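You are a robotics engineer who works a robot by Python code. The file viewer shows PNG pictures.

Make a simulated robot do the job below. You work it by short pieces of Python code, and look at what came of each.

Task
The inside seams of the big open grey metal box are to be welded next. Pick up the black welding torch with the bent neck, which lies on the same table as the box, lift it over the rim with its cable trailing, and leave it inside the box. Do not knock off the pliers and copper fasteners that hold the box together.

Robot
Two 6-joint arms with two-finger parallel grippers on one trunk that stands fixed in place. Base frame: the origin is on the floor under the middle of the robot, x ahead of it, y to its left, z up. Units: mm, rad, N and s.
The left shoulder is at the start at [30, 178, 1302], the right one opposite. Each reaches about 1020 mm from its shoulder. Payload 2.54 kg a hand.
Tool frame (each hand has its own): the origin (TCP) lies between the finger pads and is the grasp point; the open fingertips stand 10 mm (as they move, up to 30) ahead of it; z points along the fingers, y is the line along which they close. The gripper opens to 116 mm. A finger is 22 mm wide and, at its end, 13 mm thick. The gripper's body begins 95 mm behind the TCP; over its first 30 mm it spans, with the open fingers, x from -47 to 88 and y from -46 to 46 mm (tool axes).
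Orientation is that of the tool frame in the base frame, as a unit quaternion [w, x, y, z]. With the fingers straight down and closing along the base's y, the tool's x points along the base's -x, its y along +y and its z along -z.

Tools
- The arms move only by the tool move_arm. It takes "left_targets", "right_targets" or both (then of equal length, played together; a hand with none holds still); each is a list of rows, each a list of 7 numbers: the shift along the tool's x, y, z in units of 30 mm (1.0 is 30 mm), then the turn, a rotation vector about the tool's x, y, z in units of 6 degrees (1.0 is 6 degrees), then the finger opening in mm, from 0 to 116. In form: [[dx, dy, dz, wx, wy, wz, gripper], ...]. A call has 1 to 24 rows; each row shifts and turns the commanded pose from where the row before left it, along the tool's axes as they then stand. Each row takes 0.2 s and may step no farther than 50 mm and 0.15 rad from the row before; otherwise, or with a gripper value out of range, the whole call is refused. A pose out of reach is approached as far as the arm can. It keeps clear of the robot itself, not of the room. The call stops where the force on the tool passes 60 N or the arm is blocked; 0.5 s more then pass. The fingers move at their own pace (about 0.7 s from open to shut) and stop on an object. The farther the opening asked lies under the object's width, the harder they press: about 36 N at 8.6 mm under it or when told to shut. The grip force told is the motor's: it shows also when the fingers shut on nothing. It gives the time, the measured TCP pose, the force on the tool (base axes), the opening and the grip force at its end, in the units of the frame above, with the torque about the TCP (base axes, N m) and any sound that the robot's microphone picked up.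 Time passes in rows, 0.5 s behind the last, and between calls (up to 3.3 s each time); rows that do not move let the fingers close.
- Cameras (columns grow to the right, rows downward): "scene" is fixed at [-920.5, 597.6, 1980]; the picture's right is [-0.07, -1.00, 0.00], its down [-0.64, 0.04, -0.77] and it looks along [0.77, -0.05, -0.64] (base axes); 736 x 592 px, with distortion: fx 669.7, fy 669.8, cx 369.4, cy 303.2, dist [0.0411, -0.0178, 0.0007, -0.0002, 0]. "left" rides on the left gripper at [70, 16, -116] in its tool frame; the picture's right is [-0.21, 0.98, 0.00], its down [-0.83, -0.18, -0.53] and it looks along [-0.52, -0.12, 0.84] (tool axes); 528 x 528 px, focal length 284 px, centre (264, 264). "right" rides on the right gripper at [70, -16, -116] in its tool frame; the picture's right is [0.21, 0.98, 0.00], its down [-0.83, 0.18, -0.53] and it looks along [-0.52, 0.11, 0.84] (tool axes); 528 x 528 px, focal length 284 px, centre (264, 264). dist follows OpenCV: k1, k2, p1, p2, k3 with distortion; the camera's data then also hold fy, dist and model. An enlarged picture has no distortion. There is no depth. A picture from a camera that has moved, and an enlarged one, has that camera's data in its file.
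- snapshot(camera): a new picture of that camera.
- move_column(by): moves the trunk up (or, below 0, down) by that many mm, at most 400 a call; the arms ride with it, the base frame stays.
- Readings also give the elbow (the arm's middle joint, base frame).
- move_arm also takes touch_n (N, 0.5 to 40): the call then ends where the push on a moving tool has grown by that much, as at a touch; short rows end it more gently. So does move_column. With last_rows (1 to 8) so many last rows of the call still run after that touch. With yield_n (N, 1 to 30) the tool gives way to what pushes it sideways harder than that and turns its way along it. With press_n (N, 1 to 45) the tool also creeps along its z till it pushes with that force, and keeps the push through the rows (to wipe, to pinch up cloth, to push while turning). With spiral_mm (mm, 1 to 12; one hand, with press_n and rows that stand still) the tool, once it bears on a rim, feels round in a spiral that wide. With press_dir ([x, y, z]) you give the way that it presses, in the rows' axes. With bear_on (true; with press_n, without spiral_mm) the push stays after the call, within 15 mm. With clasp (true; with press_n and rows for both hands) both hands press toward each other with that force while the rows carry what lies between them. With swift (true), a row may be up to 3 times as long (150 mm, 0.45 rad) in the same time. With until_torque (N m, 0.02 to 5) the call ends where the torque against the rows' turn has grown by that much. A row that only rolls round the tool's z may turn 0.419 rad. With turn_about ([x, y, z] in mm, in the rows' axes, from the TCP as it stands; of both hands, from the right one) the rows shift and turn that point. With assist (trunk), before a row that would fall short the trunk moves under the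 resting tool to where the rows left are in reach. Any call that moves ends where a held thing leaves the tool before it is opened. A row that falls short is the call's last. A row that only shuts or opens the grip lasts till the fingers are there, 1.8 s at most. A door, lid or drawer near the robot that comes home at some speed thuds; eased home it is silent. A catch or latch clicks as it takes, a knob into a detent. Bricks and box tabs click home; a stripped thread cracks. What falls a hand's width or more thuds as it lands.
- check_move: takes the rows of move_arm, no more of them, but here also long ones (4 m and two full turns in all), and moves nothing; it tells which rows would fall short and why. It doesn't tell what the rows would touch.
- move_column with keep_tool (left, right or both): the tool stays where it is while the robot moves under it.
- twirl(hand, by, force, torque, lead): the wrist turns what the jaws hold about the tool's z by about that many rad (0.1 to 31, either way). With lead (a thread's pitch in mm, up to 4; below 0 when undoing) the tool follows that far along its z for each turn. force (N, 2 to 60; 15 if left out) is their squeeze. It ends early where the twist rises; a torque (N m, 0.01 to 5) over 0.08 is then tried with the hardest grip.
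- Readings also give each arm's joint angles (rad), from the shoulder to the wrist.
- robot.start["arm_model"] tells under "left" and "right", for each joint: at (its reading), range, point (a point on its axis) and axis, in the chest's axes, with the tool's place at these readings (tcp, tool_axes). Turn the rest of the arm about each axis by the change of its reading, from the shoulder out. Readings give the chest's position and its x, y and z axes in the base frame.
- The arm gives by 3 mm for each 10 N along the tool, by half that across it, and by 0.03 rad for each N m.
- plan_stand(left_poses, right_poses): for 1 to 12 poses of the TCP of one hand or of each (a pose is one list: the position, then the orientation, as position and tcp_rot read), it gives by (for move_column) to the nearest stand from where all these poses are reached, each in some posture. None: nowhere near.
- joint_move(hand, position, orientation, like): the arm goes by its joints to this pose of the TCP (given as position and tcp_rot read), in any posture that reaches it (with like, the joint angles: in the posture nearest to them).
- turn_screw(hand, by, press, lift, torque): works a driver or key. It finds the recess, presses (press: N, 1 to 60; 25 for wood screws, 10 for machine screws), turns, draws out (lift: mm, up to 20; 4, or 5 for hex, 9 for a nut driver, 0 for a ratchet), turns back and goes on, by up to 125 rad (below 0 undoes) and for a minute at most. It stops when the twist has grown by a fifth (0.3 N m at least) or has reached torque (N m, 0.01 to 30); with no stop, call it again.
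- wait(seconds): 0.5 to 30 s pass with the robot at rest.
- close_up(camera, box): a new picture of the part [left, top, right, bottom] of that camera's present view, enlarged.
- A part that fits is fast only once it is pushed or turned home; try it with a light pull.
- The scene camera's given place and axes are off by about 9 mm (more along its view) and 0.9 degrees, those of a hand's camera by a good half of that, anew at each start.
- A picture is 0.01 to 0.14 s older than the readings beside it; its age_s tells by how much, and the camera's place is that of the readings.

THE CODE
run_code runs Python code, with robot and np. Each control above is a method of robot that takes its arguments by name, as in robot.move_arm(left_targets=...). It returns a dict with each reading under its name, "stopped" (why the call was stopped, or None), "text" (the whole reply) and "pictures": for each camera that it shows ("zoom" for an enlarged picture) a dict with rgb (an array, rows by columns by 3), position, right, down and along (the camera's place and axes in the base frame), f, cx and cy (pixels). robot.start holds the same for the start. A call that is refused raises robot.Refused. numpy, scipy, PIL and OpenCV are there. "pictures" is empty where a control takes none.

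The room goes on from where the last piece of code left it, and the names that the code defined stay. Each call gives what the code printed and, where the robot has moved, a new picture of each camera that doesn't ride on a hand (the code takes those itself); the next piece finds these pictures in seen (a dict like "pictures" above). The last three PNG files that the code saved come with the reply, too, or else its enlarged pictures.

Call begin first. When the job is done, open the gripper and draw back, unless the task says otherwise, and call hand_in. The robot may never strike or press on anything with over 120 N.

Request:
begin()

```text
The code runs in /workdir/runs/start0.
clock: 0.0
left_position: [38.7, 551.4, 1460.8]
left_tcp_rot: [-0.001, 0.0, 1.0, 0.001]
left_ft_force: [-0.1, 0.7, -0.7]
left_wrist_torque: [0.0, 0.0, -0.02]
left_width: 116.1
left_gripper_force: 0.0
left_joint angles: [1.553, -0.145, 0.0, 1.398, 0.0, 1.569, -1.553]
left_elbow: [31.3, 126.8, 1652.3]
right_position: [552.7, 50.3, 1423.1]
right_tcp_rot: [0.0, 0.0, 1.0, 0.0]
right_ft_force: [-0.4, -0.9, 0.5]
right_wrist_torque: [0.02, 0.03, -0.04]
right_width: 115.9
right_gripper_force: 0.0
right_joint angles: [-0.412, 0.417, 0.0, 1.431, 0.0, 1.569, 0.412]
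right_elbow: [162.4, -122.8, 1625.4]
trunk travel left (down, up): [-350.0, 190.0]
chest position: [1.7, 0.8, 1301.0]
chest axes: [[1.0, -0.0002, -0.0017], [0.0002, 1.0, -0.0014], [0.0017, 0.0014, 1.0]]
at 0 s; pictures: scene
```

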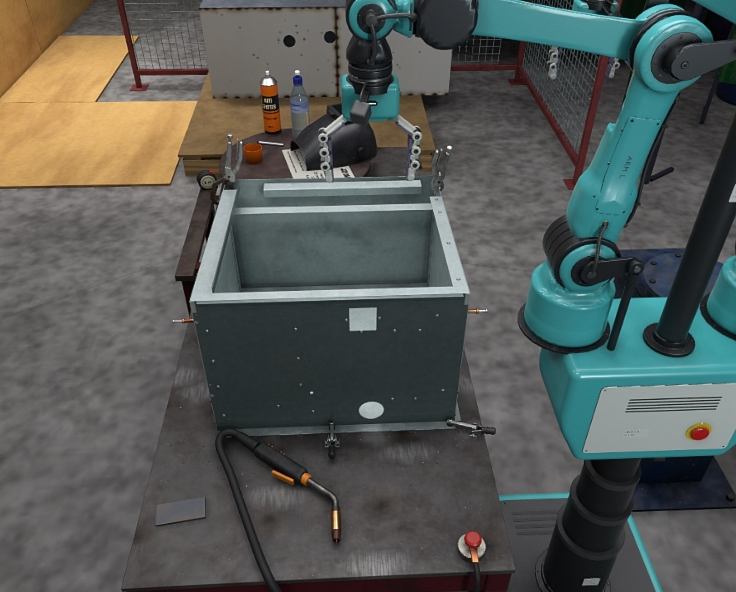

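```python
from PIL import Image
import json
print({k:v for k,v in robot.start.items() if k not in('pictures','text')})
def save(p,name): Image.fromarray(p['rgb']).save(name)
s=robot.start['pictures']['scene']
print({k:v for k,v in s.items() if k!='rgb'})
z=robot.close_up(camera='scene',box=[150,390,400,592]); save(z['pictures']['zoom'],'a.png')
z=robot.close_up(camera='scene',box=[150,110,510,400]); save(z['pictures']['zoom'],'b.png')
l=robot.snapshot(camera='left'); save(l['pictures']['left'],'c.png')
print({k:v for k,v in l['pictures']['left'].items() if k!='rgb'})
```

```text
{'stopped': None, 'clock': 0.0, 'left_position': [38.7, 551.4, 1460.8], 'left_tcp_rot': [-0.001, 0.0, 1.0, 0.001], 'left_ft_force': [-0.1, 0.7, -0.7], 'left_wrist_torque': [0.0, 0.0, -0.02], 'left_width': 116.1, 'left_gripper_force': 0.0, 'left_joint angles': [1.553, -0.145, 0.0, 1.398, 0.0, 1.569, -1.553], 'left_elbow': [31.3, 126.8, 1652.3], 'right_position': [552.7, 50.3, 1423.1], 'right_tcp_rot': [0.0, 0.0, 1.0, 0.0], 'right_ft_force': [-0.4, -0.9, 0.5], 'right_wrist_torque': [0.02, 0.03, -0.04], 'right_width': 115.9, 'right_gripper_force': 0.0, 'right_joint angles': [-0.412, 0.417, 0.0, 1.431, 0.0, 1.569, 0.412], 'right_elbow': [162.4, -122.8, 1625.4], 'trunk travel left (down, up)': [-350.0, 190.0], 'chest position': [1.7, 0.8, 1301.0], 'chest axes': [[1.0, -0.0002, -0.0017], [0.0002, 1.0, -0.0014], [0.0017, 0.0014, 1.0]], 'arm_model': {'left': {'at': [1.55317, -0.14416, 0.0, 1.39801, 0.0007, 1.56853, -1.55317], 'range': [[-2.25147, 2.25147], [-0.90757, 1.46608], [0.0, 0.0], [0.48869, 2.9147], [-2.86234, 2.86234], [-2.00713, 2.00713], [-3.00197, 3.00197]], 'point': [[28.1, 176.6, -162.1], [27.8, 176.4, 1.6], [27.3, 161.0, 106.6], [26.3, 125.1, 351.5], [31.9, 446.5, 408.0], [33.7, 546.5, 408.2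], [33.8, 546.7, 343.2]], 'axis': [[-0.0017, -0.0014, 1.0], [0.0, 0.0, 0.0], [0.0, 0.0, 0.0], [0.0, 0.0, 0.0], [-0.0177, -0.9999, -0.0014], [-0.9998, 0.0177, -0.0024], [-0.0025, -0.0037, 1.0]], 'slides': [False, False, False, False, False, False, False], 'tcp': [34.3, 547.4, 163.2], 'tool_axes': [[-1.0, 0.0, -0.0025], [0.0, 1.0, 0.0037], [0.0025, 0.0037, -1.0]]}, 'right': {'at': [-0.41207, 0.41713, 0.0, 1.43047, 0.0, 1.56992, 0.41225], 'range': [[-2.25147, 2.25147], [-0.90757, 1.46608], [0.0, 0.0], [0.48869, 2.9147], [-2.86234, 2.86234], [-2.00713, 2.00713], [-3.00197, 3.00197]], 'point': [[28.1, -179.7, -162.6], [27.8, -179.9, 1.1], [67.0, -162.8, 98.2], [158.5, -123.0, 324.7], [454.6, 6.4, 371.0], [546.2, 46.4, 371.2], [546.4, 46.5, 306.2]], 'axis': [[0.0017, 0.0014, -1.0], [0.0, 0.0, 0.0], [0.0, 0.0, 0.0], [0.0, 0.0, 0.0], [0.9163, 0.4004, 0.0021], [-0.4004, 0.9163, 0.0006], [0.0025, 0.0017, -1.0]], 'slides': [False, False, False, False, False, False, False], 'tcp': [546.8, 46.8, 126.2], 'tool_axes': [[-1.0, 0.0002, -0.0025], [0.0002, 1.0, 0.0017], [0.0025, 0.0017, -1.0]]}}}
{'position': array([-920.5,  597.6, 1980. ]), 'right': array([-0.0701, -0.9975,  0.    ]), 'down': array([-0.6365,  0.0448, -0.77  ]), 'along': array([ 0.7681, -0.054 , -0.6381]), 'f': 669.7, 'cx': 369.4, 'cy': 303.2, 'fy': 669.8, 'dist': array([ 0.0411, -0.0178,  0.0007, -0.0002,  0.    ]), 'model': 'radial', 'age_s': 0.1}
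{'position': array([ -32. ,  567.2, 1577.7]), 'right': array([0.215 , 0.9766, 0.0011]), 'down': array([ 0.8257, -0.1824,  0.5337]), 'along': array([ 0.5215, -0.114 , -0.8456]), 'f': 283.6, 'cx': 264.0, 'cy': 264.0, 'age_s': 0.096}
at 0 s; pictures: a.png, b.png, c.png
```

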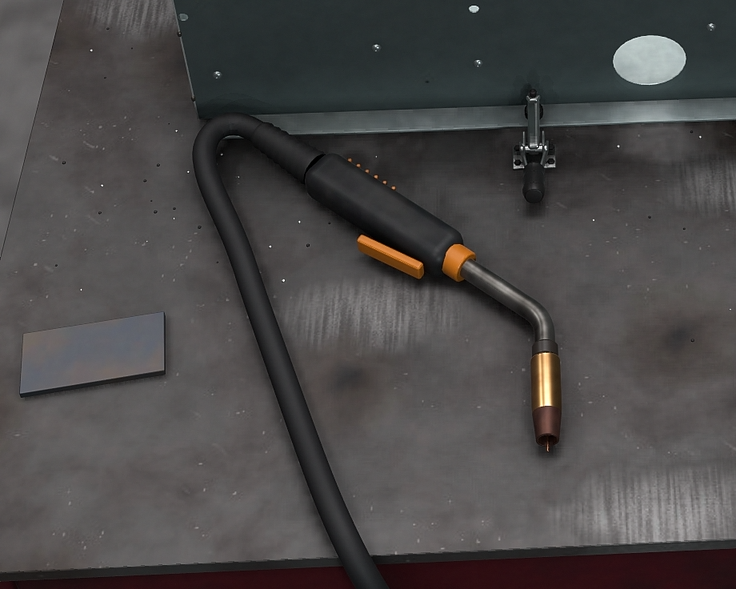

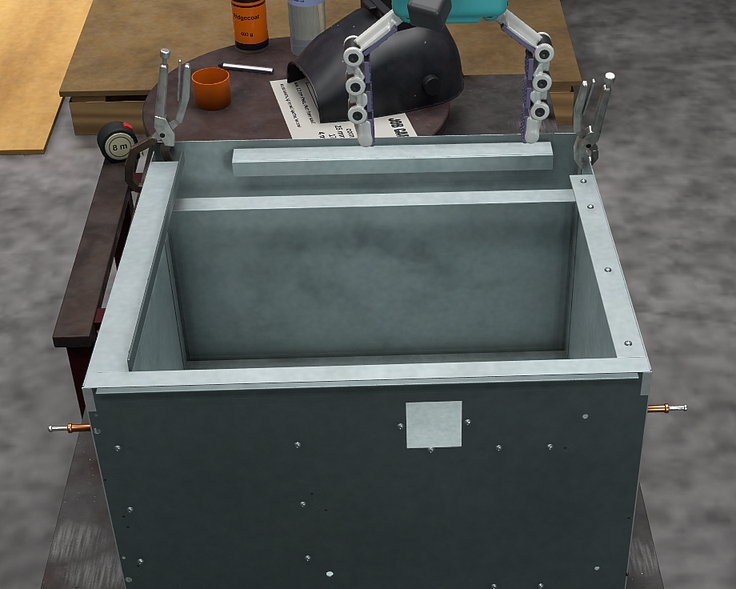

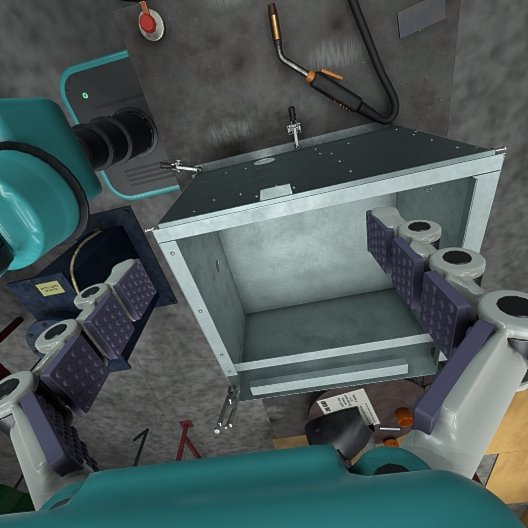

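```python
import cv2
from scipy.spatial.transform import Rotation as Rot
def ray(p,u,v):
    f=p['f']; fy=p.get('fy',f)
    if p.get('dist') is not None:
        K=np.array([[f,0,p['cx']],[0,fy,p['cy']],[0,0,1.]])
        x,y=cv2.undistortPoints(np.array([[[u,v]]],float),K,np.array(p['dist']))[0,0]
    else: x=(u-p['cx'])/f; y=(v-p['cy'])/fy
    d=np.array(p['along'])+x*np.array(p['right'])+y*np.array(p['down'])
    return np.array(p['position'],float),d/np.linalg.norm(d)
def tri(*obs):
    A=np.zeros((3,3));b=np.zeros(3);rs=[]
    for p,u,v in obs:
        o,d=ray(p,u,v);M=np.eye(3)-np.outer(d,d);A+=M;b+=M@o;rs.append((o,M))
    X=np.linalg.solve(A,b)
    return X.round(1),[round(float(np.linalg.norm(M@(X-o))),1) for o,M in rs]
def atz(p,u,v,z):
    o,d=ray(p,u,v);return (o+d*(z-o[2])/d[2]).round(1)
def proj(p,X):
    d=np.array(X,float)-p['position'];x=d@p['right']/(d@p['along']);y=d@p['down']/(d@p['along'])
    if p.get('dist') is not None:
        k=p['dist'];r=x*x+y*y;g=1+k[0]*r+k[1]*r*r;x*=g;y*=g
    return np.array([p['cx']+p['f']*x,p['cy']+p['f']*y]).round(1)
S0=s;L0=l['pictures']['left']
for n,a,b in [('near right rim',(469,294),(156,229)),('near left rim',(190,299),(503,153)),('tip',(337,541),(272,3)),('collar',(305,479),(311,75)),('handle end',(259,447),(361,106)),('red btn',(472,539),(148,21)),('plate',(205,497),(398,12)),('clamp',(332,455),(292,108)),('far right inner',(432,203),(245,363)),('bar r',(421,182),(251,387)),('bar l',(264,184),(408,365)),('bottom nl',(219,430),(393,124)),('bottom nr',(456,419),(203,171))]:
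    print(n,tri((S0,*a),(L0,*b)))
z=robot.close_up(camera='left',box=[240,0,440,200]); save(z['pictures']['zoom'],'a.png')
z=robot.close_up(camera='left',box=[130,120,528,450]); save(z['pictures']['zoom'],'b.png')
r=robot.snapshot(camera='right'); save(r['pictures']['right'],'c.png')
```

```text
near right rim (array([ 145.8,  319.9, 1103.3]), [5.7, 5.7])
near left rim (array([ 119.7,  879. , 1150.5]), [3.9, 3.9])
tip (array([-177.2,  614.4,  743.5]), [3.6, 3.6])
collar (array([-27.7, 679.9, 749.3]), [4.2, 4.2])
handle end (array([ 62.9, 788.6, 757.8]), [9.2, 9.2])
red btn (array([-203.3,  343.1,  762.6]), [0.7, 0.7])
plate (array([-96.5, 871. , 801.6]), [3.9, 3.9])
clamp (array([ 31.8, 621.3, 749.9]), [6.0, 6.0])
far right inner (array([723. , 319.6, 964.6]), [20.7, 20.7])
bar r (array([815.1, 329.4, 986.6]), [9.0, 9.0])
bar l (array([ 521.2,  754.1, 1177.7]), [7.8, 7.8])
bottom nl (array([126. , 879.7, 746.6]), [2.5, 2.5])
bottom nr (array([143. , 326.4, 712.1]), [16.2, 16.2])
at 0 s; pictures: a.png, b.png, c.png
```

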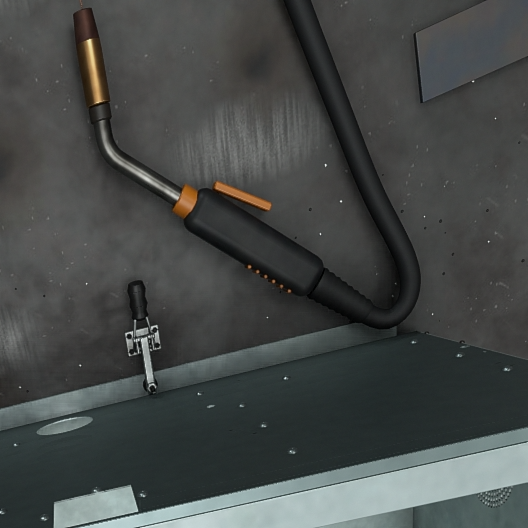

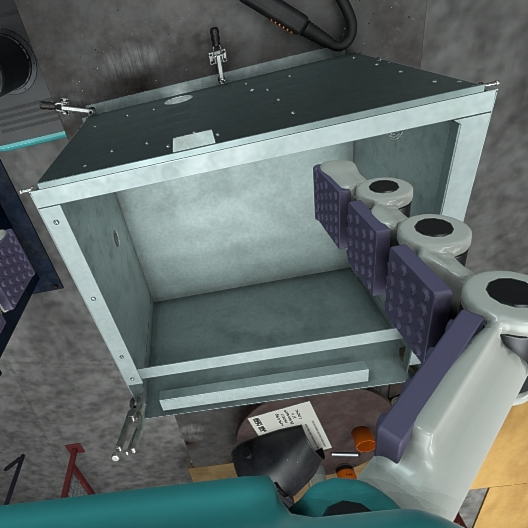

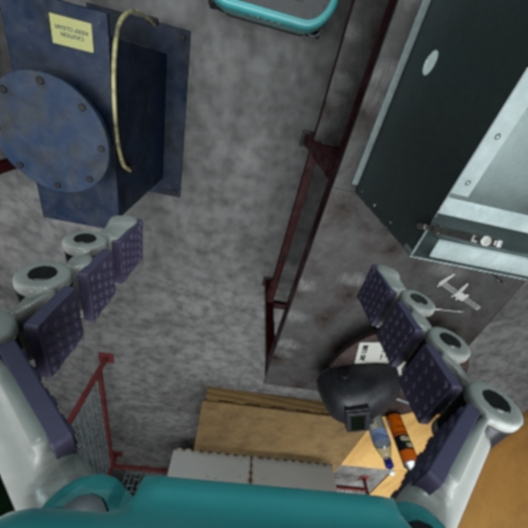

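```python
last=robot.start
def q2R(q): return Rot.from_quat([q[1],q[2],q[3],q[0]])
def R2q(R): x=R.as_quat(); return [x[3],x[0],x[1],x[2]]
def pose(h='left'): return np.array(last[h+'_position'],float),q2R(last[h+'_tcp_rot'])
DOWN=q2R([0,0,1,0])
def yaw(a): return Rot.from_euler('z',a,degrees=True)*DOWN
def mkrows(wps,grip,h='left',step=35,ang=0.12):
    p,R=pose(h);rows=[]
    for (P,Q) in wps:
        P=np.array(P,float);Q=R if Q is None else Q
        rv=(R.inv()*Q).as_rotvec()
        n=max(1,int(np.ceil(max(np.linalg.norm(P-p)/step,np.linalg.norm(rv)/ang))))
        dp=(P-p)/n
        for i in range(n):
            rows.append(list(R.inv().apply(dp)/30)+list(rv/n/np.radians(6))+[grip])
            R=R*Rot.from_rotvec(rv/n)
        p=P
    return [[float(x) for x in r] for r in rows]
def rep(r,h='left'):
    print('t',r.get('clock'),'stop',r['stopped'],'pos',r[h+'_position'],'q',r[h+'_tcp_rot'],'F',r[h+'_ft_force'],'T',r[h+'_wrist_torque'],'w',r[h+'_width'],r[h+'_gripper_force'],'j',r[h+'_joint angles'],'elb',r[h+'_elbow'])
    for ln in r['text'].split('\n'):
        if 'sound' in ln.lower() or 'heard' in ln.lower() or 'short' in ln.lower(): print('  >>',ln)
def go(wps,grip,h='left',step=35,ang=0.12,**kw):
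    global last
    rows=mkrows(wps,grip,h,step,ang)
    for i in range(0,len(rows),24):
        last=robot.move_arm(**{h+'_targets':rows[i:i+24]},**kw)
        if last['stopped']: break
    rep(last,h);return last
def chk(wps,grip=116,h='left'):
    rows=mkrows(wps,grip,h,step=150,ang=0.5)
    print(robot.check_move(**{h+'_targets':rows})['text'])
def snap(c='left',name=None):
    p=robot.snapshot(camera=c)['pictures'][c]
    if name: save(p,name)
    return p
def zoom(c,box,name=None):
    p=robot.close_up(camera=c,box=box)['pictures']['zoom']
    if name: save(p,name)
    return p
chk([([-150,700,1400],yaw(0))])
chk([([-150,700,1400],yaw(0)),([0,730,1000],yaw(-40)),([0,730,760],yaw(-40))])
chk([([0,730,1400],yaw(50)),([0,730,760],yaw(50))])
chk([([0,730,1400],yaw(140)),([0,730,760],yaw(140))])
```

```text
every row is in reach
left hand would fall short: row 7 (row 7: joint 2 at its end (1 is at the shoulder); short by 21.0 mm and 0.0 rad; the last pose is in reach with the trunk moved by -50.0 mm; with assist the robot looks for a place from which the rows are in reach)
left hand would fall short: row 7 (row 7: joint 2 at its end (1 is at the shoulder); short by 21.0 mm and 0.0 rad; the last pose is in reach with the trunk moved by -50.0 mm; with assist the robot looks for a place from which the rows are in reach)
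left hand would fall short: row 10 (row 10: joint 2 at its end (1 is at the shoulder); short by 22.0 mm and 0.0 rad; the last pose is in reach with the trunk moved by -50.0 mm; with assist the robot looks for a place from which the rows are in reach)
at 0 s; pictures: scene
```

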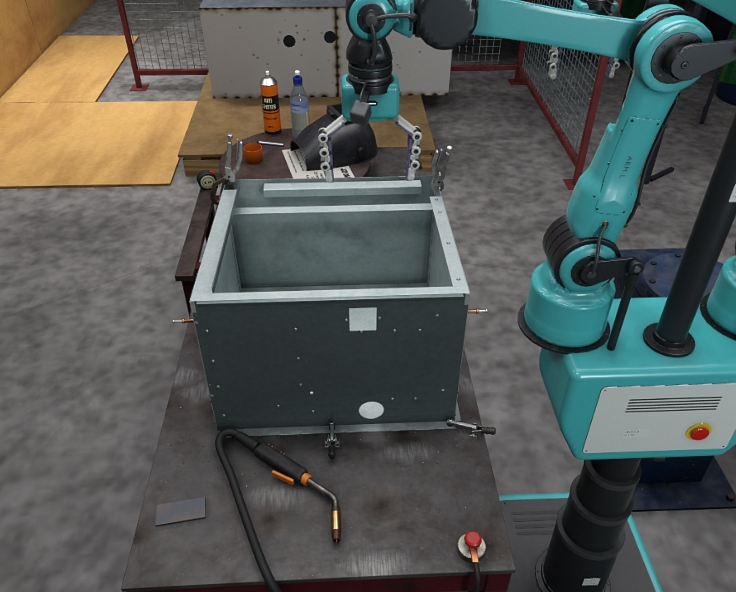

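```python
go([([200,450,1460],yaw(0))],116); L1=snap('left','a.png')
go([([200,780,1460],yaw(0))],116); L2=snap('left','b.png')
go([([-250,720,1400],yaw(0))],116); L3=snap('left','c.png')
```

```text
t 2.6 stop None pos [196.5, 449.6, 1462.5] q [-0.001, 0.0, 1.0, 0.0] F [0.0, -0.4, 0.5] T [0.02, 0.0, 0.04] w 116.1 0.1 j [1.026, -0.297, 0.0, 1.358, 0.0, 1.569, -1.026] elb [-26.8, 91.4, 1639.4]
t 5.2 stop None pos [199.6, 776.1, 1462.9] q [-0.001, 0.0, 1.0, -0.001] F [1.0, 0.3, 0.0] T [0.0, 0.01, 0.06] w 116.1 0.1 j [1.295, 0.665, 0.0, 1.162, 0.0, 1.571, -1.297] elb [88.8, 387.3, 1581.8]
t 8.6 stop None pos [-245.8, 724.3, 1390.8] q [0.004, 0.001, 1.0, -0.001] F [-0.9, 0.8, -0.5] T [-0.02, -0.01, -0.01] w 116.1 0.0 j [2.047, 0.555, 0.0, 1.459, 0.009, 1.574, -2.049] elb [-54.2, 343.5, 1606.4]
at 9 s; pictures: scene, a.png, b.png, c.png
```

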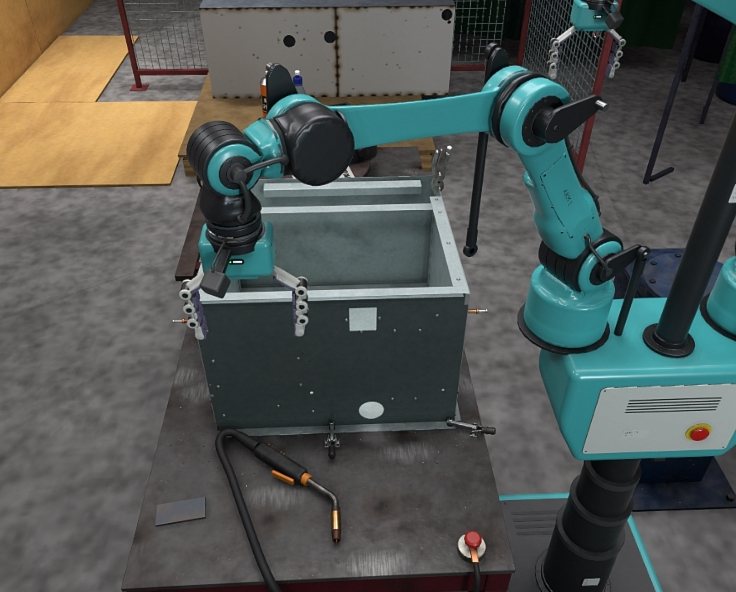

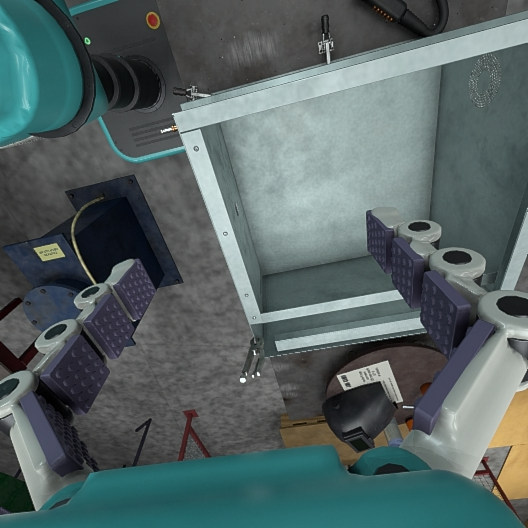

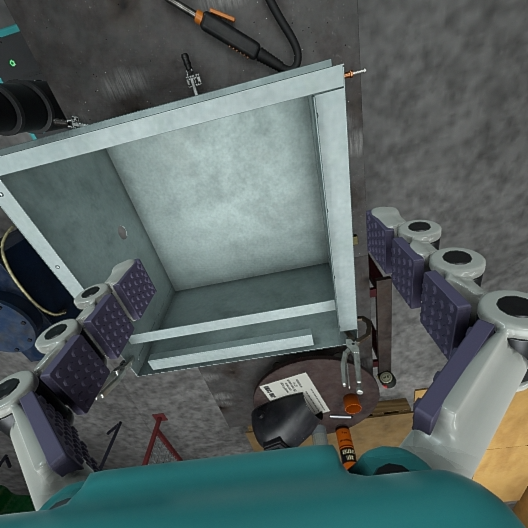

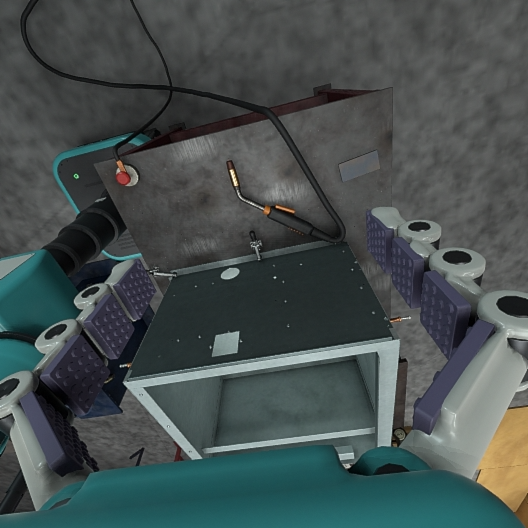

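```python
for n,o in [('near right rim',[(L0,156,229),(L1,173,114),(L3,128,378),(S0,469,294)]),
 ('near left rim',[(L0,503,153),(L2,344,65),(L3,399,339),(S0,190,299)]),
 ('inner near right',[(L0,176,240),(L1,200,127),(L3,146,388)]),
 ('inner near left',[(L0,473,177),(L2,315,95),(L3,376,352)]),
 ('cross bar near right',[(L0,233,364),(L1,259,315),(L2,131,336),(L3,206,446)]),
 ('cross bar near left',[(L2,334,300),(S0,236,213)]),
 ('bar r',[(L0,251,387),(L1,276,335),(L2,151,358)]),
 ('bar l',[(L0,408,365),(L2,313,334)]),
 ('floor far right',[(L0,245,314),(L1,262,276),(L2,175,291)]),
 ('floor far left',[(L2,330,264),(S0,243,287)]),
 ('plier R',[(L0,217,431),(L1,242,380),(L2,99,397),(S0,450,147)]),
 ('plier L',[(L2,361,391),(S0,230,136)]),
 ('tip',[(L0,272,3),(L3,229,161),(S0,337,541)]),
 ('collar',[(L0,311,75),(L2,199,17),(L3,268,211)]),
 ('handle end',[(L0,361,106),(L2,257,52),(L1,403,15)]),
 ('plate',[(L0,398,12),(L3,338,165),(S0,205,497)]),
 ('clamp',[(L0,292,108),(L1,325,16),(L2,185,55),(L3,252,233)]),
 ]:
    print(n,tri(*o))
zoom('left',[200,130,380,310],'a.png')
```

```text
near right rim (array([ 136.6,  329.5, 1119.3]), [4.6, 5.6, 10.5, 11.5])
near left rim (array([ 128.6,  891.2, 1138.8]), [2.8, 4.4, 7.3, 11.9])
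inner near right (array([ 156.4,  372.5, 1143.4]), [1.3, 5.3, 6.6])
inner near left (array([ 155.1,  856.2, 1137.4]), [0.8, 0.8, 0.5])
cross bar near right (array([ 579.9,  350.9, 1067.2]), [4.7, 2.7, 2.3, 4.0])
cross bar near left (array([ 595.2,  850.9, 1044.6]), [11.7, 11.7])
bar r (array([ 636.1,  385. , 1096.5]), [7.9, 10.0, 4.2])
bar l (array([ 637.4,  797.6, 1101.9]), [1.5, 1.5])
floor far right (array([682.6, 335.4, 751.9]), [1.9, 2.0, 0.9])
floor far left (array([721. , 889.5, 702.4]), [17.8, 17.8])
plier R (array([ 643.8,  293.5, 1193.7]), [13.5, 9.2, 5.6, 13.3])
plier L (array([ 765.7,  867.5, 1177.6]), [15.9, 15.9])
tip (array([-174.9,  614.5,  744. ]), [4.0, 4.1, 4.4])
collar (array([-24.5, 682.4, 766.9]), [3.0, 3.6, 3.9])
handle end (array([ 63.8, 790.3, 768. ]), [4.7, 1.5, 3.4])
plate (array([-102.5,  874.4,  798. ]), [7.5, 13.0, 8.4])
clamp (array([ 31.7, 625. , 765. ]), [1.4, 4.3, 2.1, 2.3])
at 9 s; pictures: a.png
```

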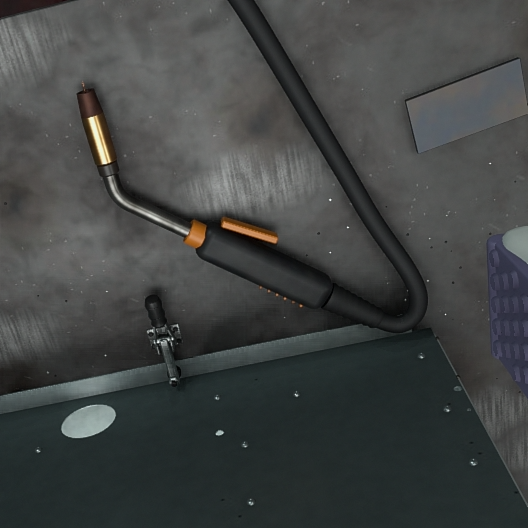

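```python
zoom('scene',[160,40,440,350],'a.png')
zoom('scene',[420,20,720,380],'b.png')
print(robot.start['arm_model']['left'])
```

```text
{'at': [1.55317, -0.14416, 0.0, 1.39801, 0.0007, 1.56853, -1.55317], 'range': [[-2.25147, 2.25147], [-0.90757, 1.46608], [0.0, 0.0], [0.48869, 2.9147], [-2.86234, 2.86234], [-2.00713, 2.00713], [-3.00197, 3.00197]], 'point': [[28.1, 176.6, -162.1], [27.8, 176.4, 1.6], [27.3, 161.0, 106.6], [26.3, 125.1, 351.5], [31.9, 446.5, 408.0], [33.7, 546.5, 408.2], [33.8, 546.7, 343.2]], 'axis': [[-0.0017, -0.0014, 1.0], [0.0, 0.0, 0.0], [0.0, 0.0, 0.0], [0.0, 0.0, 0.0], [-0.0177, -0.9999, -0.0014], [-0.9998, 0.0177, -0.0024], [-0.0025, -0.0037, 1.0]], 'slides': [False, False, False, False, False, False, False], 'tcp': [34.3, 547.4, 163.2], 'tool_axes': [[-1.0, 0.0, -0.0025], [0.0, 1.0, 0.0037], [0.0025, 0.0037, -1.0]]}
at 9 s; pictures: a.png, b.png
```

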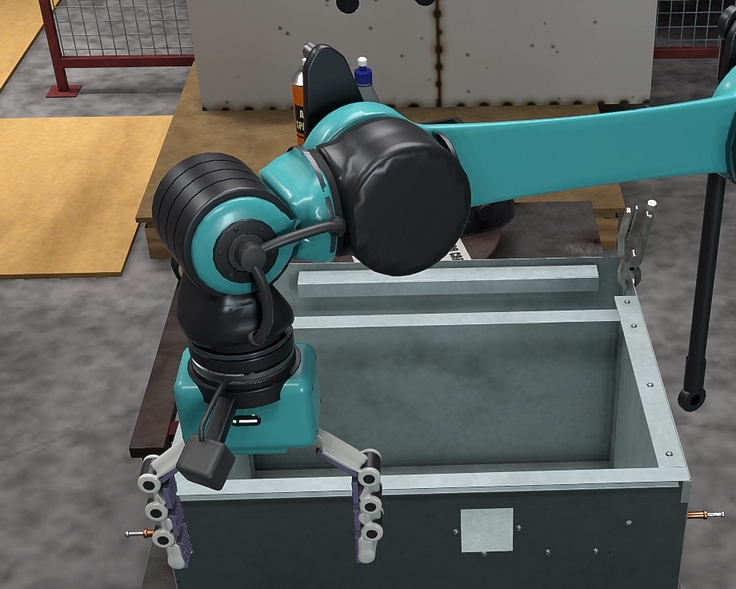

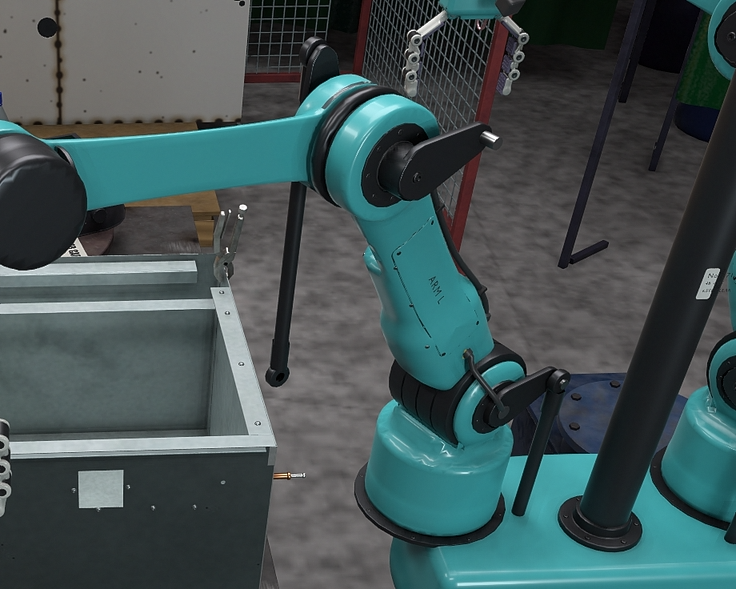

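```python
def ori(a,t=0,r=0): return yaw(a)*Rot.from_euler('y',-t,degrees=True)*Rot.from_euler('x',r,degrees=True)
last=robot.move_column(by=-80); rep(last)
go([([-120,700,1150],ori(30)),([-90,700,980],ori(51))],116); A1=snap('left','a.png')
go([([-90,800,950],ori(20))],116); A2=snap('left','b.png')
go([([-70,620,950],ori(51))],116); A3=snap('left','c.png')
```

```text
t 10.3 stop None pos [-247.1, 723.7, 1310.8] q [0.002, 0.001, 1.0, -0.001] F [-1.1, 0.4, -1.5] T [0.0, -0.01, -0.04] w 116.1 0.0 j [2.047, 0.555, 0.0, 1.464, 0.005, 1.573, -2.049] elb [-56.6, 345.2, 1523.5]
t 13.1 stop None pos [-89.7, 700.7, 982.0] q [0.004, -0.433, 0.902, 0.002] F [0.1, 0.4, 0.2] T [-0.02, -0.03, 0.01] w 116.1 0.0 j [1.803, 0.724, 0.0, 2.489, 0.009, 1.564, -0.909] elb [-24.3, 405.7, 1488.1]
t 14.7 stop None pos [-91.1, 801.1, 949.1] q [-0.003, -0.174, 0.985, -0.001] F [0.2, 0.0, 0.5] T [0.03, -0.04, -0.02] w 116.1 0.1 j [1.765, 0.984, 0.0, 2.323, -0.003, 1.571, -1.415] elb [-27.4, 466.8, 1419.1]
t 16.5 stop None pos [-67.4, 619.8, 946.7] q [0.001, -0.427, 0.904, -0.001] F [-0.6, -0.8, 0.0] T [0.01, 0.02, 0.01] w 116.1 0.1 j [1.798, 0.691, 0.0, 2.749, 0.005, 1.569, -0.915] elb [-22.2, 400.0, 1497.8]
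at 17 s; pictures: scene, a.png, b.png, c.png
```

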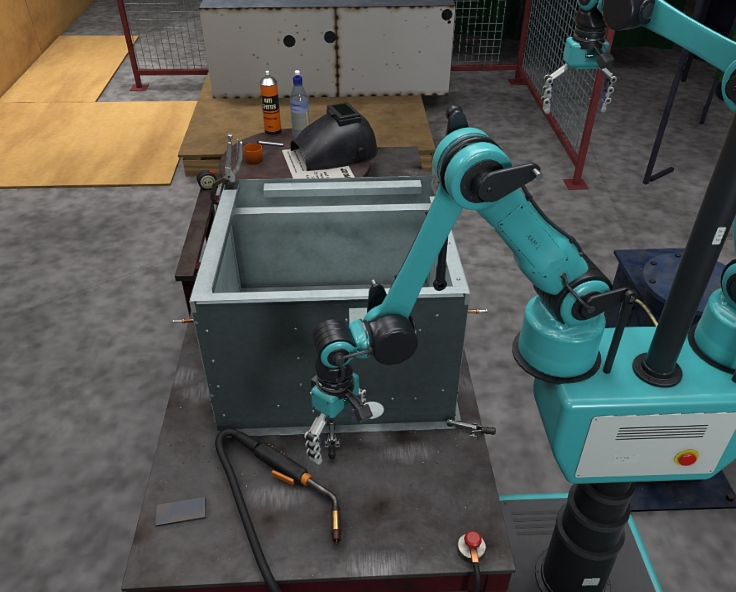

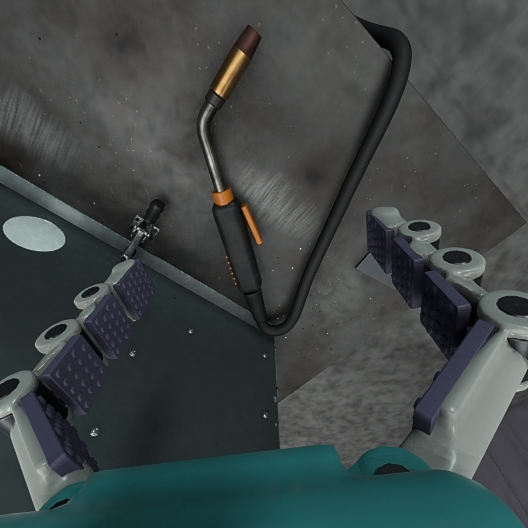

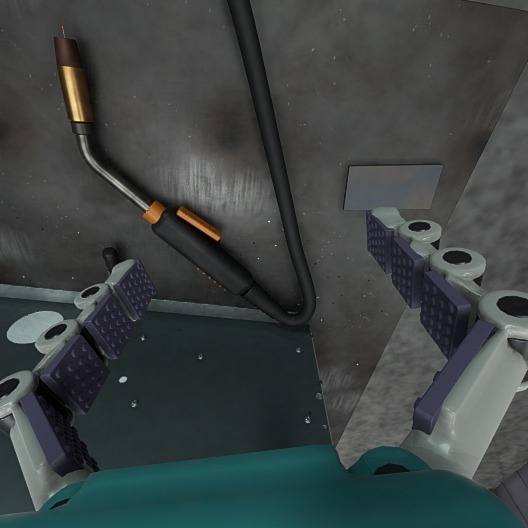

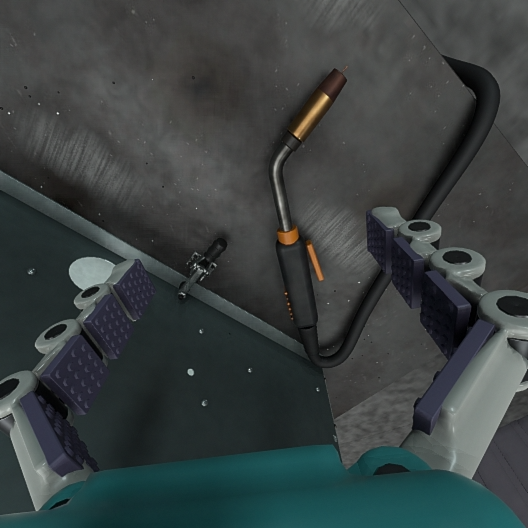

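```python
def crop(p,c,name,half=90,k=4):
    x0,y0=int(c[0]-half),int(c[1]-half)
    im=Image.fromarray(p['rgb']).crop((x0,y0,x0+2*half,y0+2*half)).resize((2*half*k,2*half*k),Image.LANCZOS)
    im=Image.fromarray((255*(np.array(im)/255.)**0.65).astype('uint8'));im.save(name);print(name,x0,y0,k)
crop(A1,(240,255),'a.png');crop(A2,(220,260),'b.png');crop(A3,(300,295),'c.png')
```

```text
a.png 150 165 4
b.png 130 170 4
c.png 210 205 4
at 17 s; pictures: a.png, b.png, c.png
```

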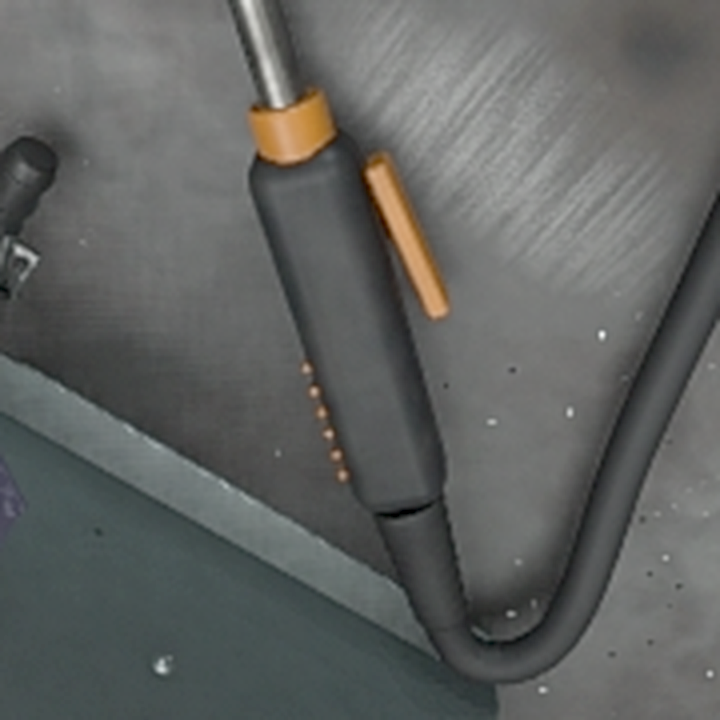

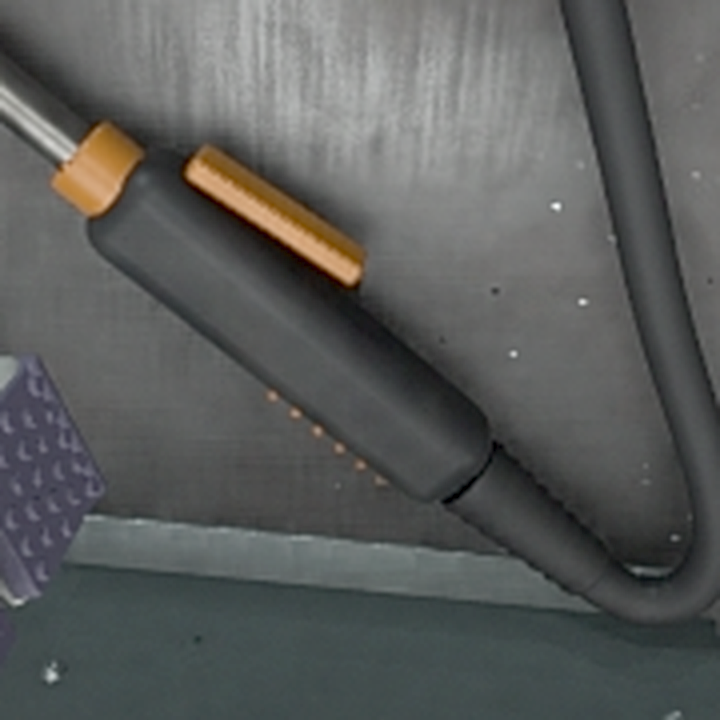

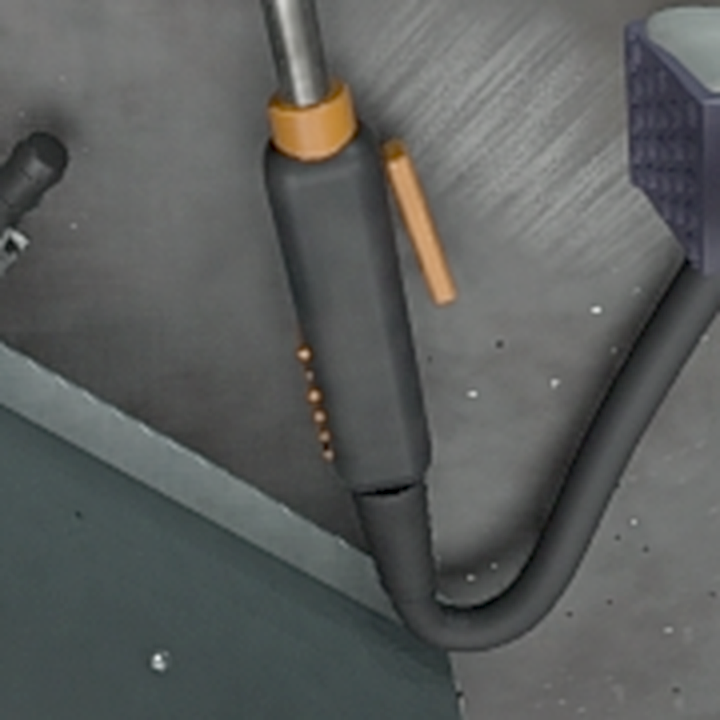

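```python
def t3(a,b,c):
    return tri((A1,150+a[0]/4-.5,165+a[1]/4-.5),(A2,130+b[0]/4-.5,170+b[1]/4-.5),(A3,210+c[0]/4-.5,205+c[1]/4-.5))
for n,a,b,c in [('speck1',(602,335),(556,206),(596,310)),('speck2',(570,412),(583,302),(555,382)),('speck3',(492,422),(514,354),(473,394)),
 ('collar',(292,124),(98,170),(313,120)),('trig end',(438,316),(356,278),(446,301)),('trig front',(377,158),(196,157),(394,148)),
 ('dot1',(306,369),(272,396),(304,354)),('dot6',(342,476),(381,481),(328,455)),('rear top',(408,513),(471,479),(390,491)),('wall screw',(163,665),(52,674),(160,661)),
 ('relief end',(448,625),(598,580),(413,597))]:
    print(n,t3(a,b,c))
print('tip',tri((A1,254,28),(A2,65,39),(A3,340,72)))
print('bend',tri((A1,203,126),(A2,85,155),(A3,277,170)))
for p,pts in [(A1,[(150+272/4,165+270/4),(150+385/4,165+240/4),(150+335/4,165+440/4),(150+435/4,165+415/4)]),(A3,[(210+282/4,205+250/4),(210+396/4,205+235/4),(210+325/4,205+420/4),(210+424/4,205+410/4)])]:
    print([atz(p,u-.5,v-.5,762) for u,v in pts])
```

```text
speck1 (array([-28.5, 815.7, 753.3]), [1.8, 1.1, 0.7])
speck2 (array([  2.2, 828.4, 753.1]), [2.0, 0.9, 1.1])
speck3 (array([ 23.5, 809.2, 753.4]), [1.6, 0.8, 0.8])
collar (array([-29.4, 687.5, 770. ]), [1.4, 1.3, 0.1])
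trig end (array([ -7.9, 760.1, 773.9]), [1.8, 0.9, 1.0])
trig front (array([-35.7, 713.7, 766.8]), [1.6, 1.1, 0.6])
dot1 (array([ 33.6, 737.1, 777.3]), [1.6, 0.8, 0.8])
dot6 (array([ 61.5, 771.8, 777.5]), [1.8, 0.9, 0.9])
rear top (array([ 60.5, 800.3, 775.9]), [2.4, 2.8, 0.4])
wall screw (array([ 52.5, 713.4, 892. ]), [16.1, 13.8, 10.3])
relief end (array([ 98.1, 847.7, 773. ]), [1.3, 1.3, 0.2])
tip (array([-174.6,  622.3,  763.7]), [0.8, 0.2, 0.6])
bend (array([-81.2, 629.7, 779.5]), [2.2, 4.1, 2.0])
[array([ 19.9, 711.5, 762. ]), array([-11.9, 733.9, 762. ]), array([ 62.3, 767. , 762. ]), array([ 31.3, 788.4, 762. ])]
[array([ 13.9, 712.7, 762. ]), array([-12.6, 737.1, 762. ]), array([ 59. , 770.2, 762. ]), array([ 34.2, 794.1, 762. ])]
at 17 s; pictures: none, as the robot has not moved
```

```python
RG=ori(51.4,20); zt=RG.apply([0,0,1]); print(zt)
G=np.array([34.9,768,770]); P=G-18*zt; print(P)
chk([(P-120*zt,RG),(P,RG),(P+[0,0,-10],RG)],70)
go([(P-130*zt,RG)],70); go([(P-60*zt,RG)],70,step=20)
B1=snap('left','a.png'); zoom('scene',[180,250,460,520],'b.png')
print(proj(B1,G),proj(B1,[-29.4,687.5,770]),proj(B1,[-7.9,760.1,773.9]))
```

```text
[ 0.21337939  0.26729574 -0.93969262]
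[ 31.059171   763.18867661 786.91446717]
every row is in reach
t 18.0 stop None pos [-0.8, 728.6, 912.1] q [0.156, -0.429, 0.886, 0.075] F [0.1, -0.4, -0.3] T [0.01, 0.0, 0.0] w 70.1 0.0 j [1.744, 0.878, 0.0, 2.772, 0.265, 1.34, -0.873] elb [-18.4, 445.4, 1449.7]
t 19.8 stop None pos [20.1, 746.8, 846.3] q [0.156, -0.425, 0.888, 0.076] F [0.7, -0.3, 0.1] T [-0.02, -0.01, -0.03] w 70.1 0.0 j [1.696, 1.079, 0.0, 2.855, 0.257, 1.328, -0.834] elb [-11.1, 488.4, 1390.9]
[265.6 201.4] [218.1  20.3] [301.  154.3]
at 20 s; pictures: scene, a.png, b.png
```

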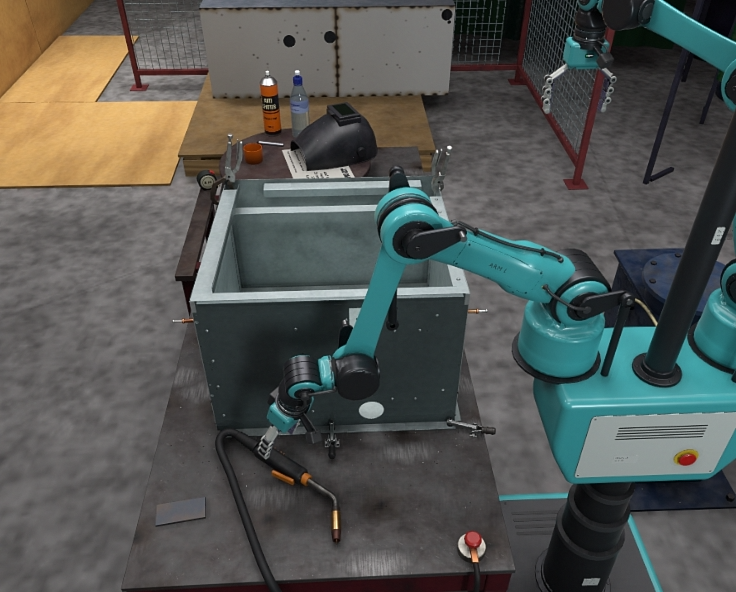

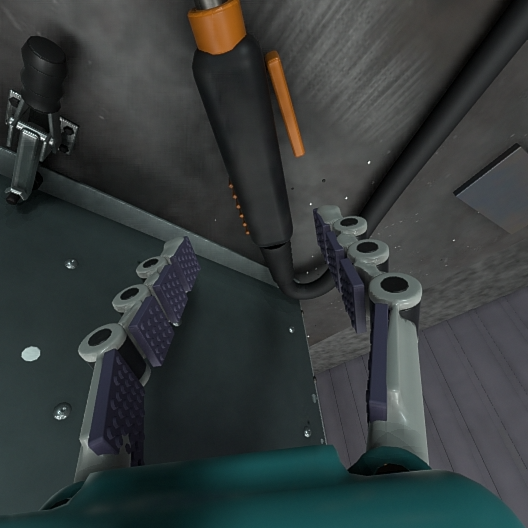

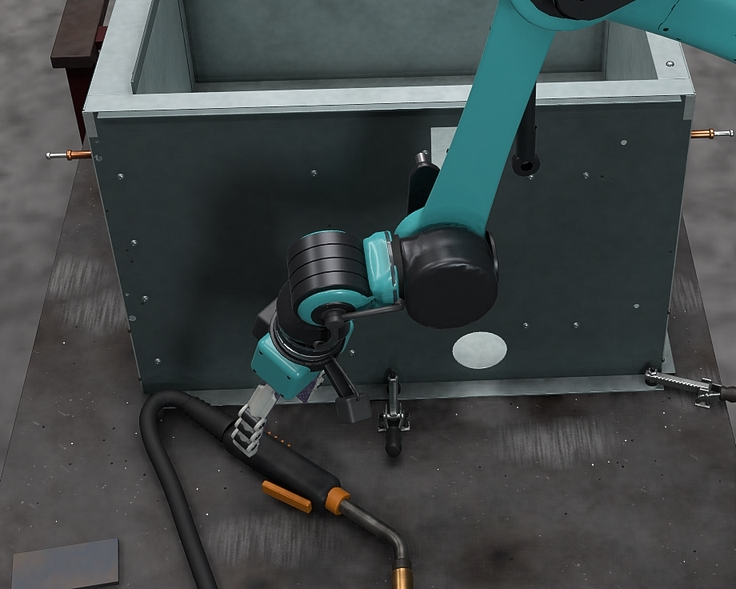

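```python
from scipy.optimize import least_squares
obs=[(2.047,[-54.2,343.5,1606.4],(470,250),(493,52)),(1.798,[-22.2,400,1497.8],(440,286),(453,113)),(1.696,[-11.1,488.4,1390.9],(392,327),(397,174))]
def rodpt(x,j,e): return np.array(e)+x[0]*np.array([np.cos(j),np.sin(j),0])+x[1]*np.array([np.sin(j),-np.cos(j),0])+[0,0,x[2]]
def projf(p,X):
    d=np.array(X,float)-p['position'];x=d@p['right']/(d@p['along']);y=d@p['down']/(d@p['along'])
    k=p['dist'];r=x*x+y*y;g=1+k[0]*r+k[1]*r*r
    return np.array([p['cx']+p['f']*x*g,p['cy']+p['f']*y*g])
for k in (2,3):
    r=least_squares(lambda x:np.concatenate([projf(S0,rodpt(x,o[0],o[1]))-o[k] for o in obs]),[0,70,-200]);print(r.x,r.fun.round(1))
    print(rodpt(r.x,*obs[2][:2]))
rr=snap('right','a.png')
```

```text
[ -13.23336613   62.26372735 -285.1498292 ] [-0.1 -1.7 -1.1  0.9  0.9  1.1]
[  52.3288833   483.04551726 1105.7501708 ]
[-14.1865893   66.25051549  47.48259216] [-0.9 -2.5  0.1  1.6  0.5  1.5]
[  56.40349935  482.59761308 1438.38259216]
at 20 s; pictures: a.png
```

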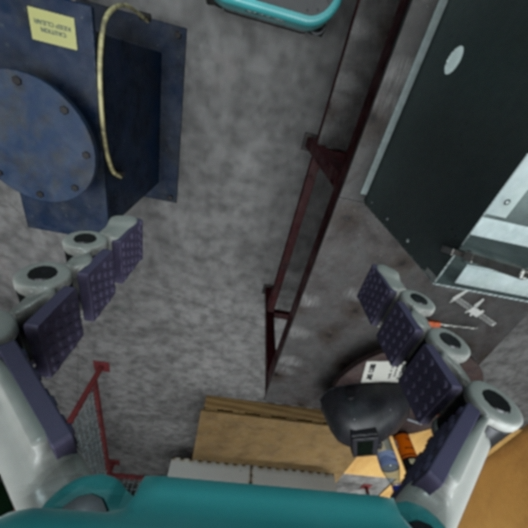

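```python
go([(P-20*zt,RG)],62,step=10,touch_n=6)
go([(P,RG)],62,step=5,touch_n=5)
B2=snap('left','a.png'); zoom('scene',[200,380,360,510],'b.png')
p,R=pose(); print(R.inv().apply(G-p), R.inv().apply(np.array([-29.4,687.5,770])-p))
```

```text
t 22.0 stop None pos [26.3, 759.4, 801.7] q [0.156, -0.425, 0.888, 0.076] F [0.3, 0.6, 0.8] T [0.02, -0.03, 0.01] w 62.1 0.0 j [1.682, 1.206, 0.0, 2.875, 0.251, 1.325, -0.82] elb [-7.0, 506.3, 1350.2]
t 23.4 stop None pos [32.5, 763.8, 787.1] q [0.159, -0.43, 0.886, 0.073] F [0.1, -0.1, -0.1] T [0.02, 0.01, 0.01] w 62.1 0.1 j [1.672, 1.251, 0.0, 2.88, 0.255, 1.323, -0.801] elb [-2.5, 509.3, 1336.6]
[ 1.3956438   0.84562252 17.69596284] [ 98.11901398   1.41815701 -17.78645345]
at 23 s; pictures: scene, a.png, b.png
```

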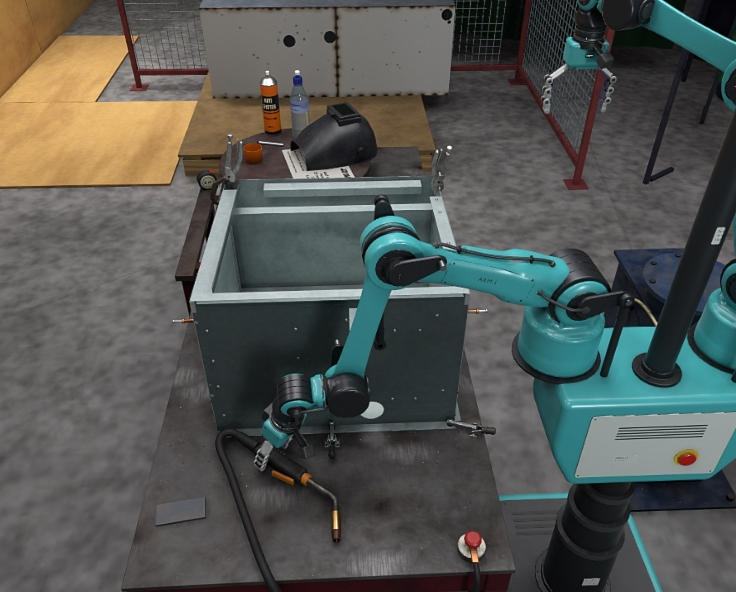

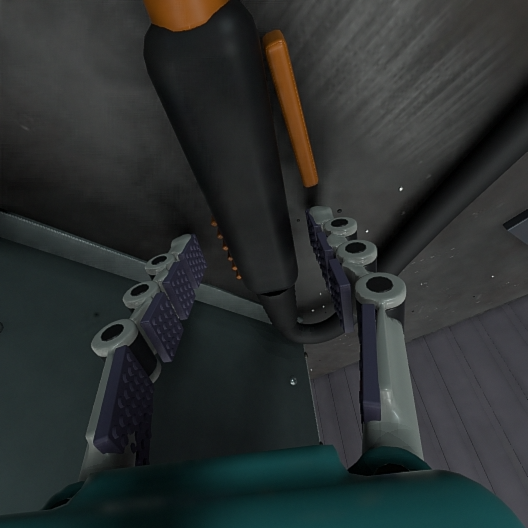

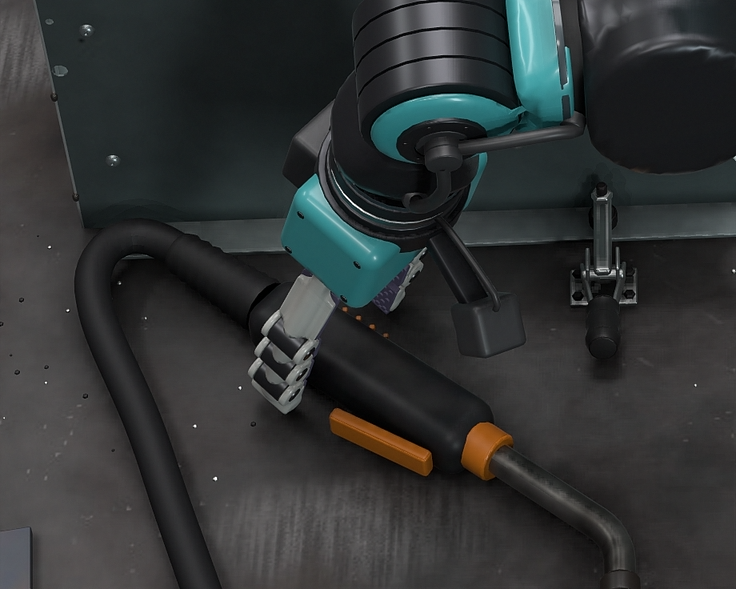

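```python
ax=np.array([0.624,0.782,0])
go([(P-4*ax+[0,0,-14],RG)],62,step=2,touch_n=4)
zoom('scene',[220,410,330,500],'b.png')
```

```text
t 25.4 stop stopped in row 8 (left hand): the force on the tool changed by as much as was asked; the commanded pose now lies on the row's line, as far along as the tool got pos [29.8, 761.2, 779.4] q [0.153, -0.43, 0.887, 0.075] F [0.5, 0.1, 0.1] T [0.02, -0.02, 0.02] w 62.1 0.1 j [1.674, 1.269, 0.0, 2.892, 0.246, 1.323, -0.803] elb [-5.3, 513.4, 1331.1]
at 25 s; pictures: scene, b.png
```

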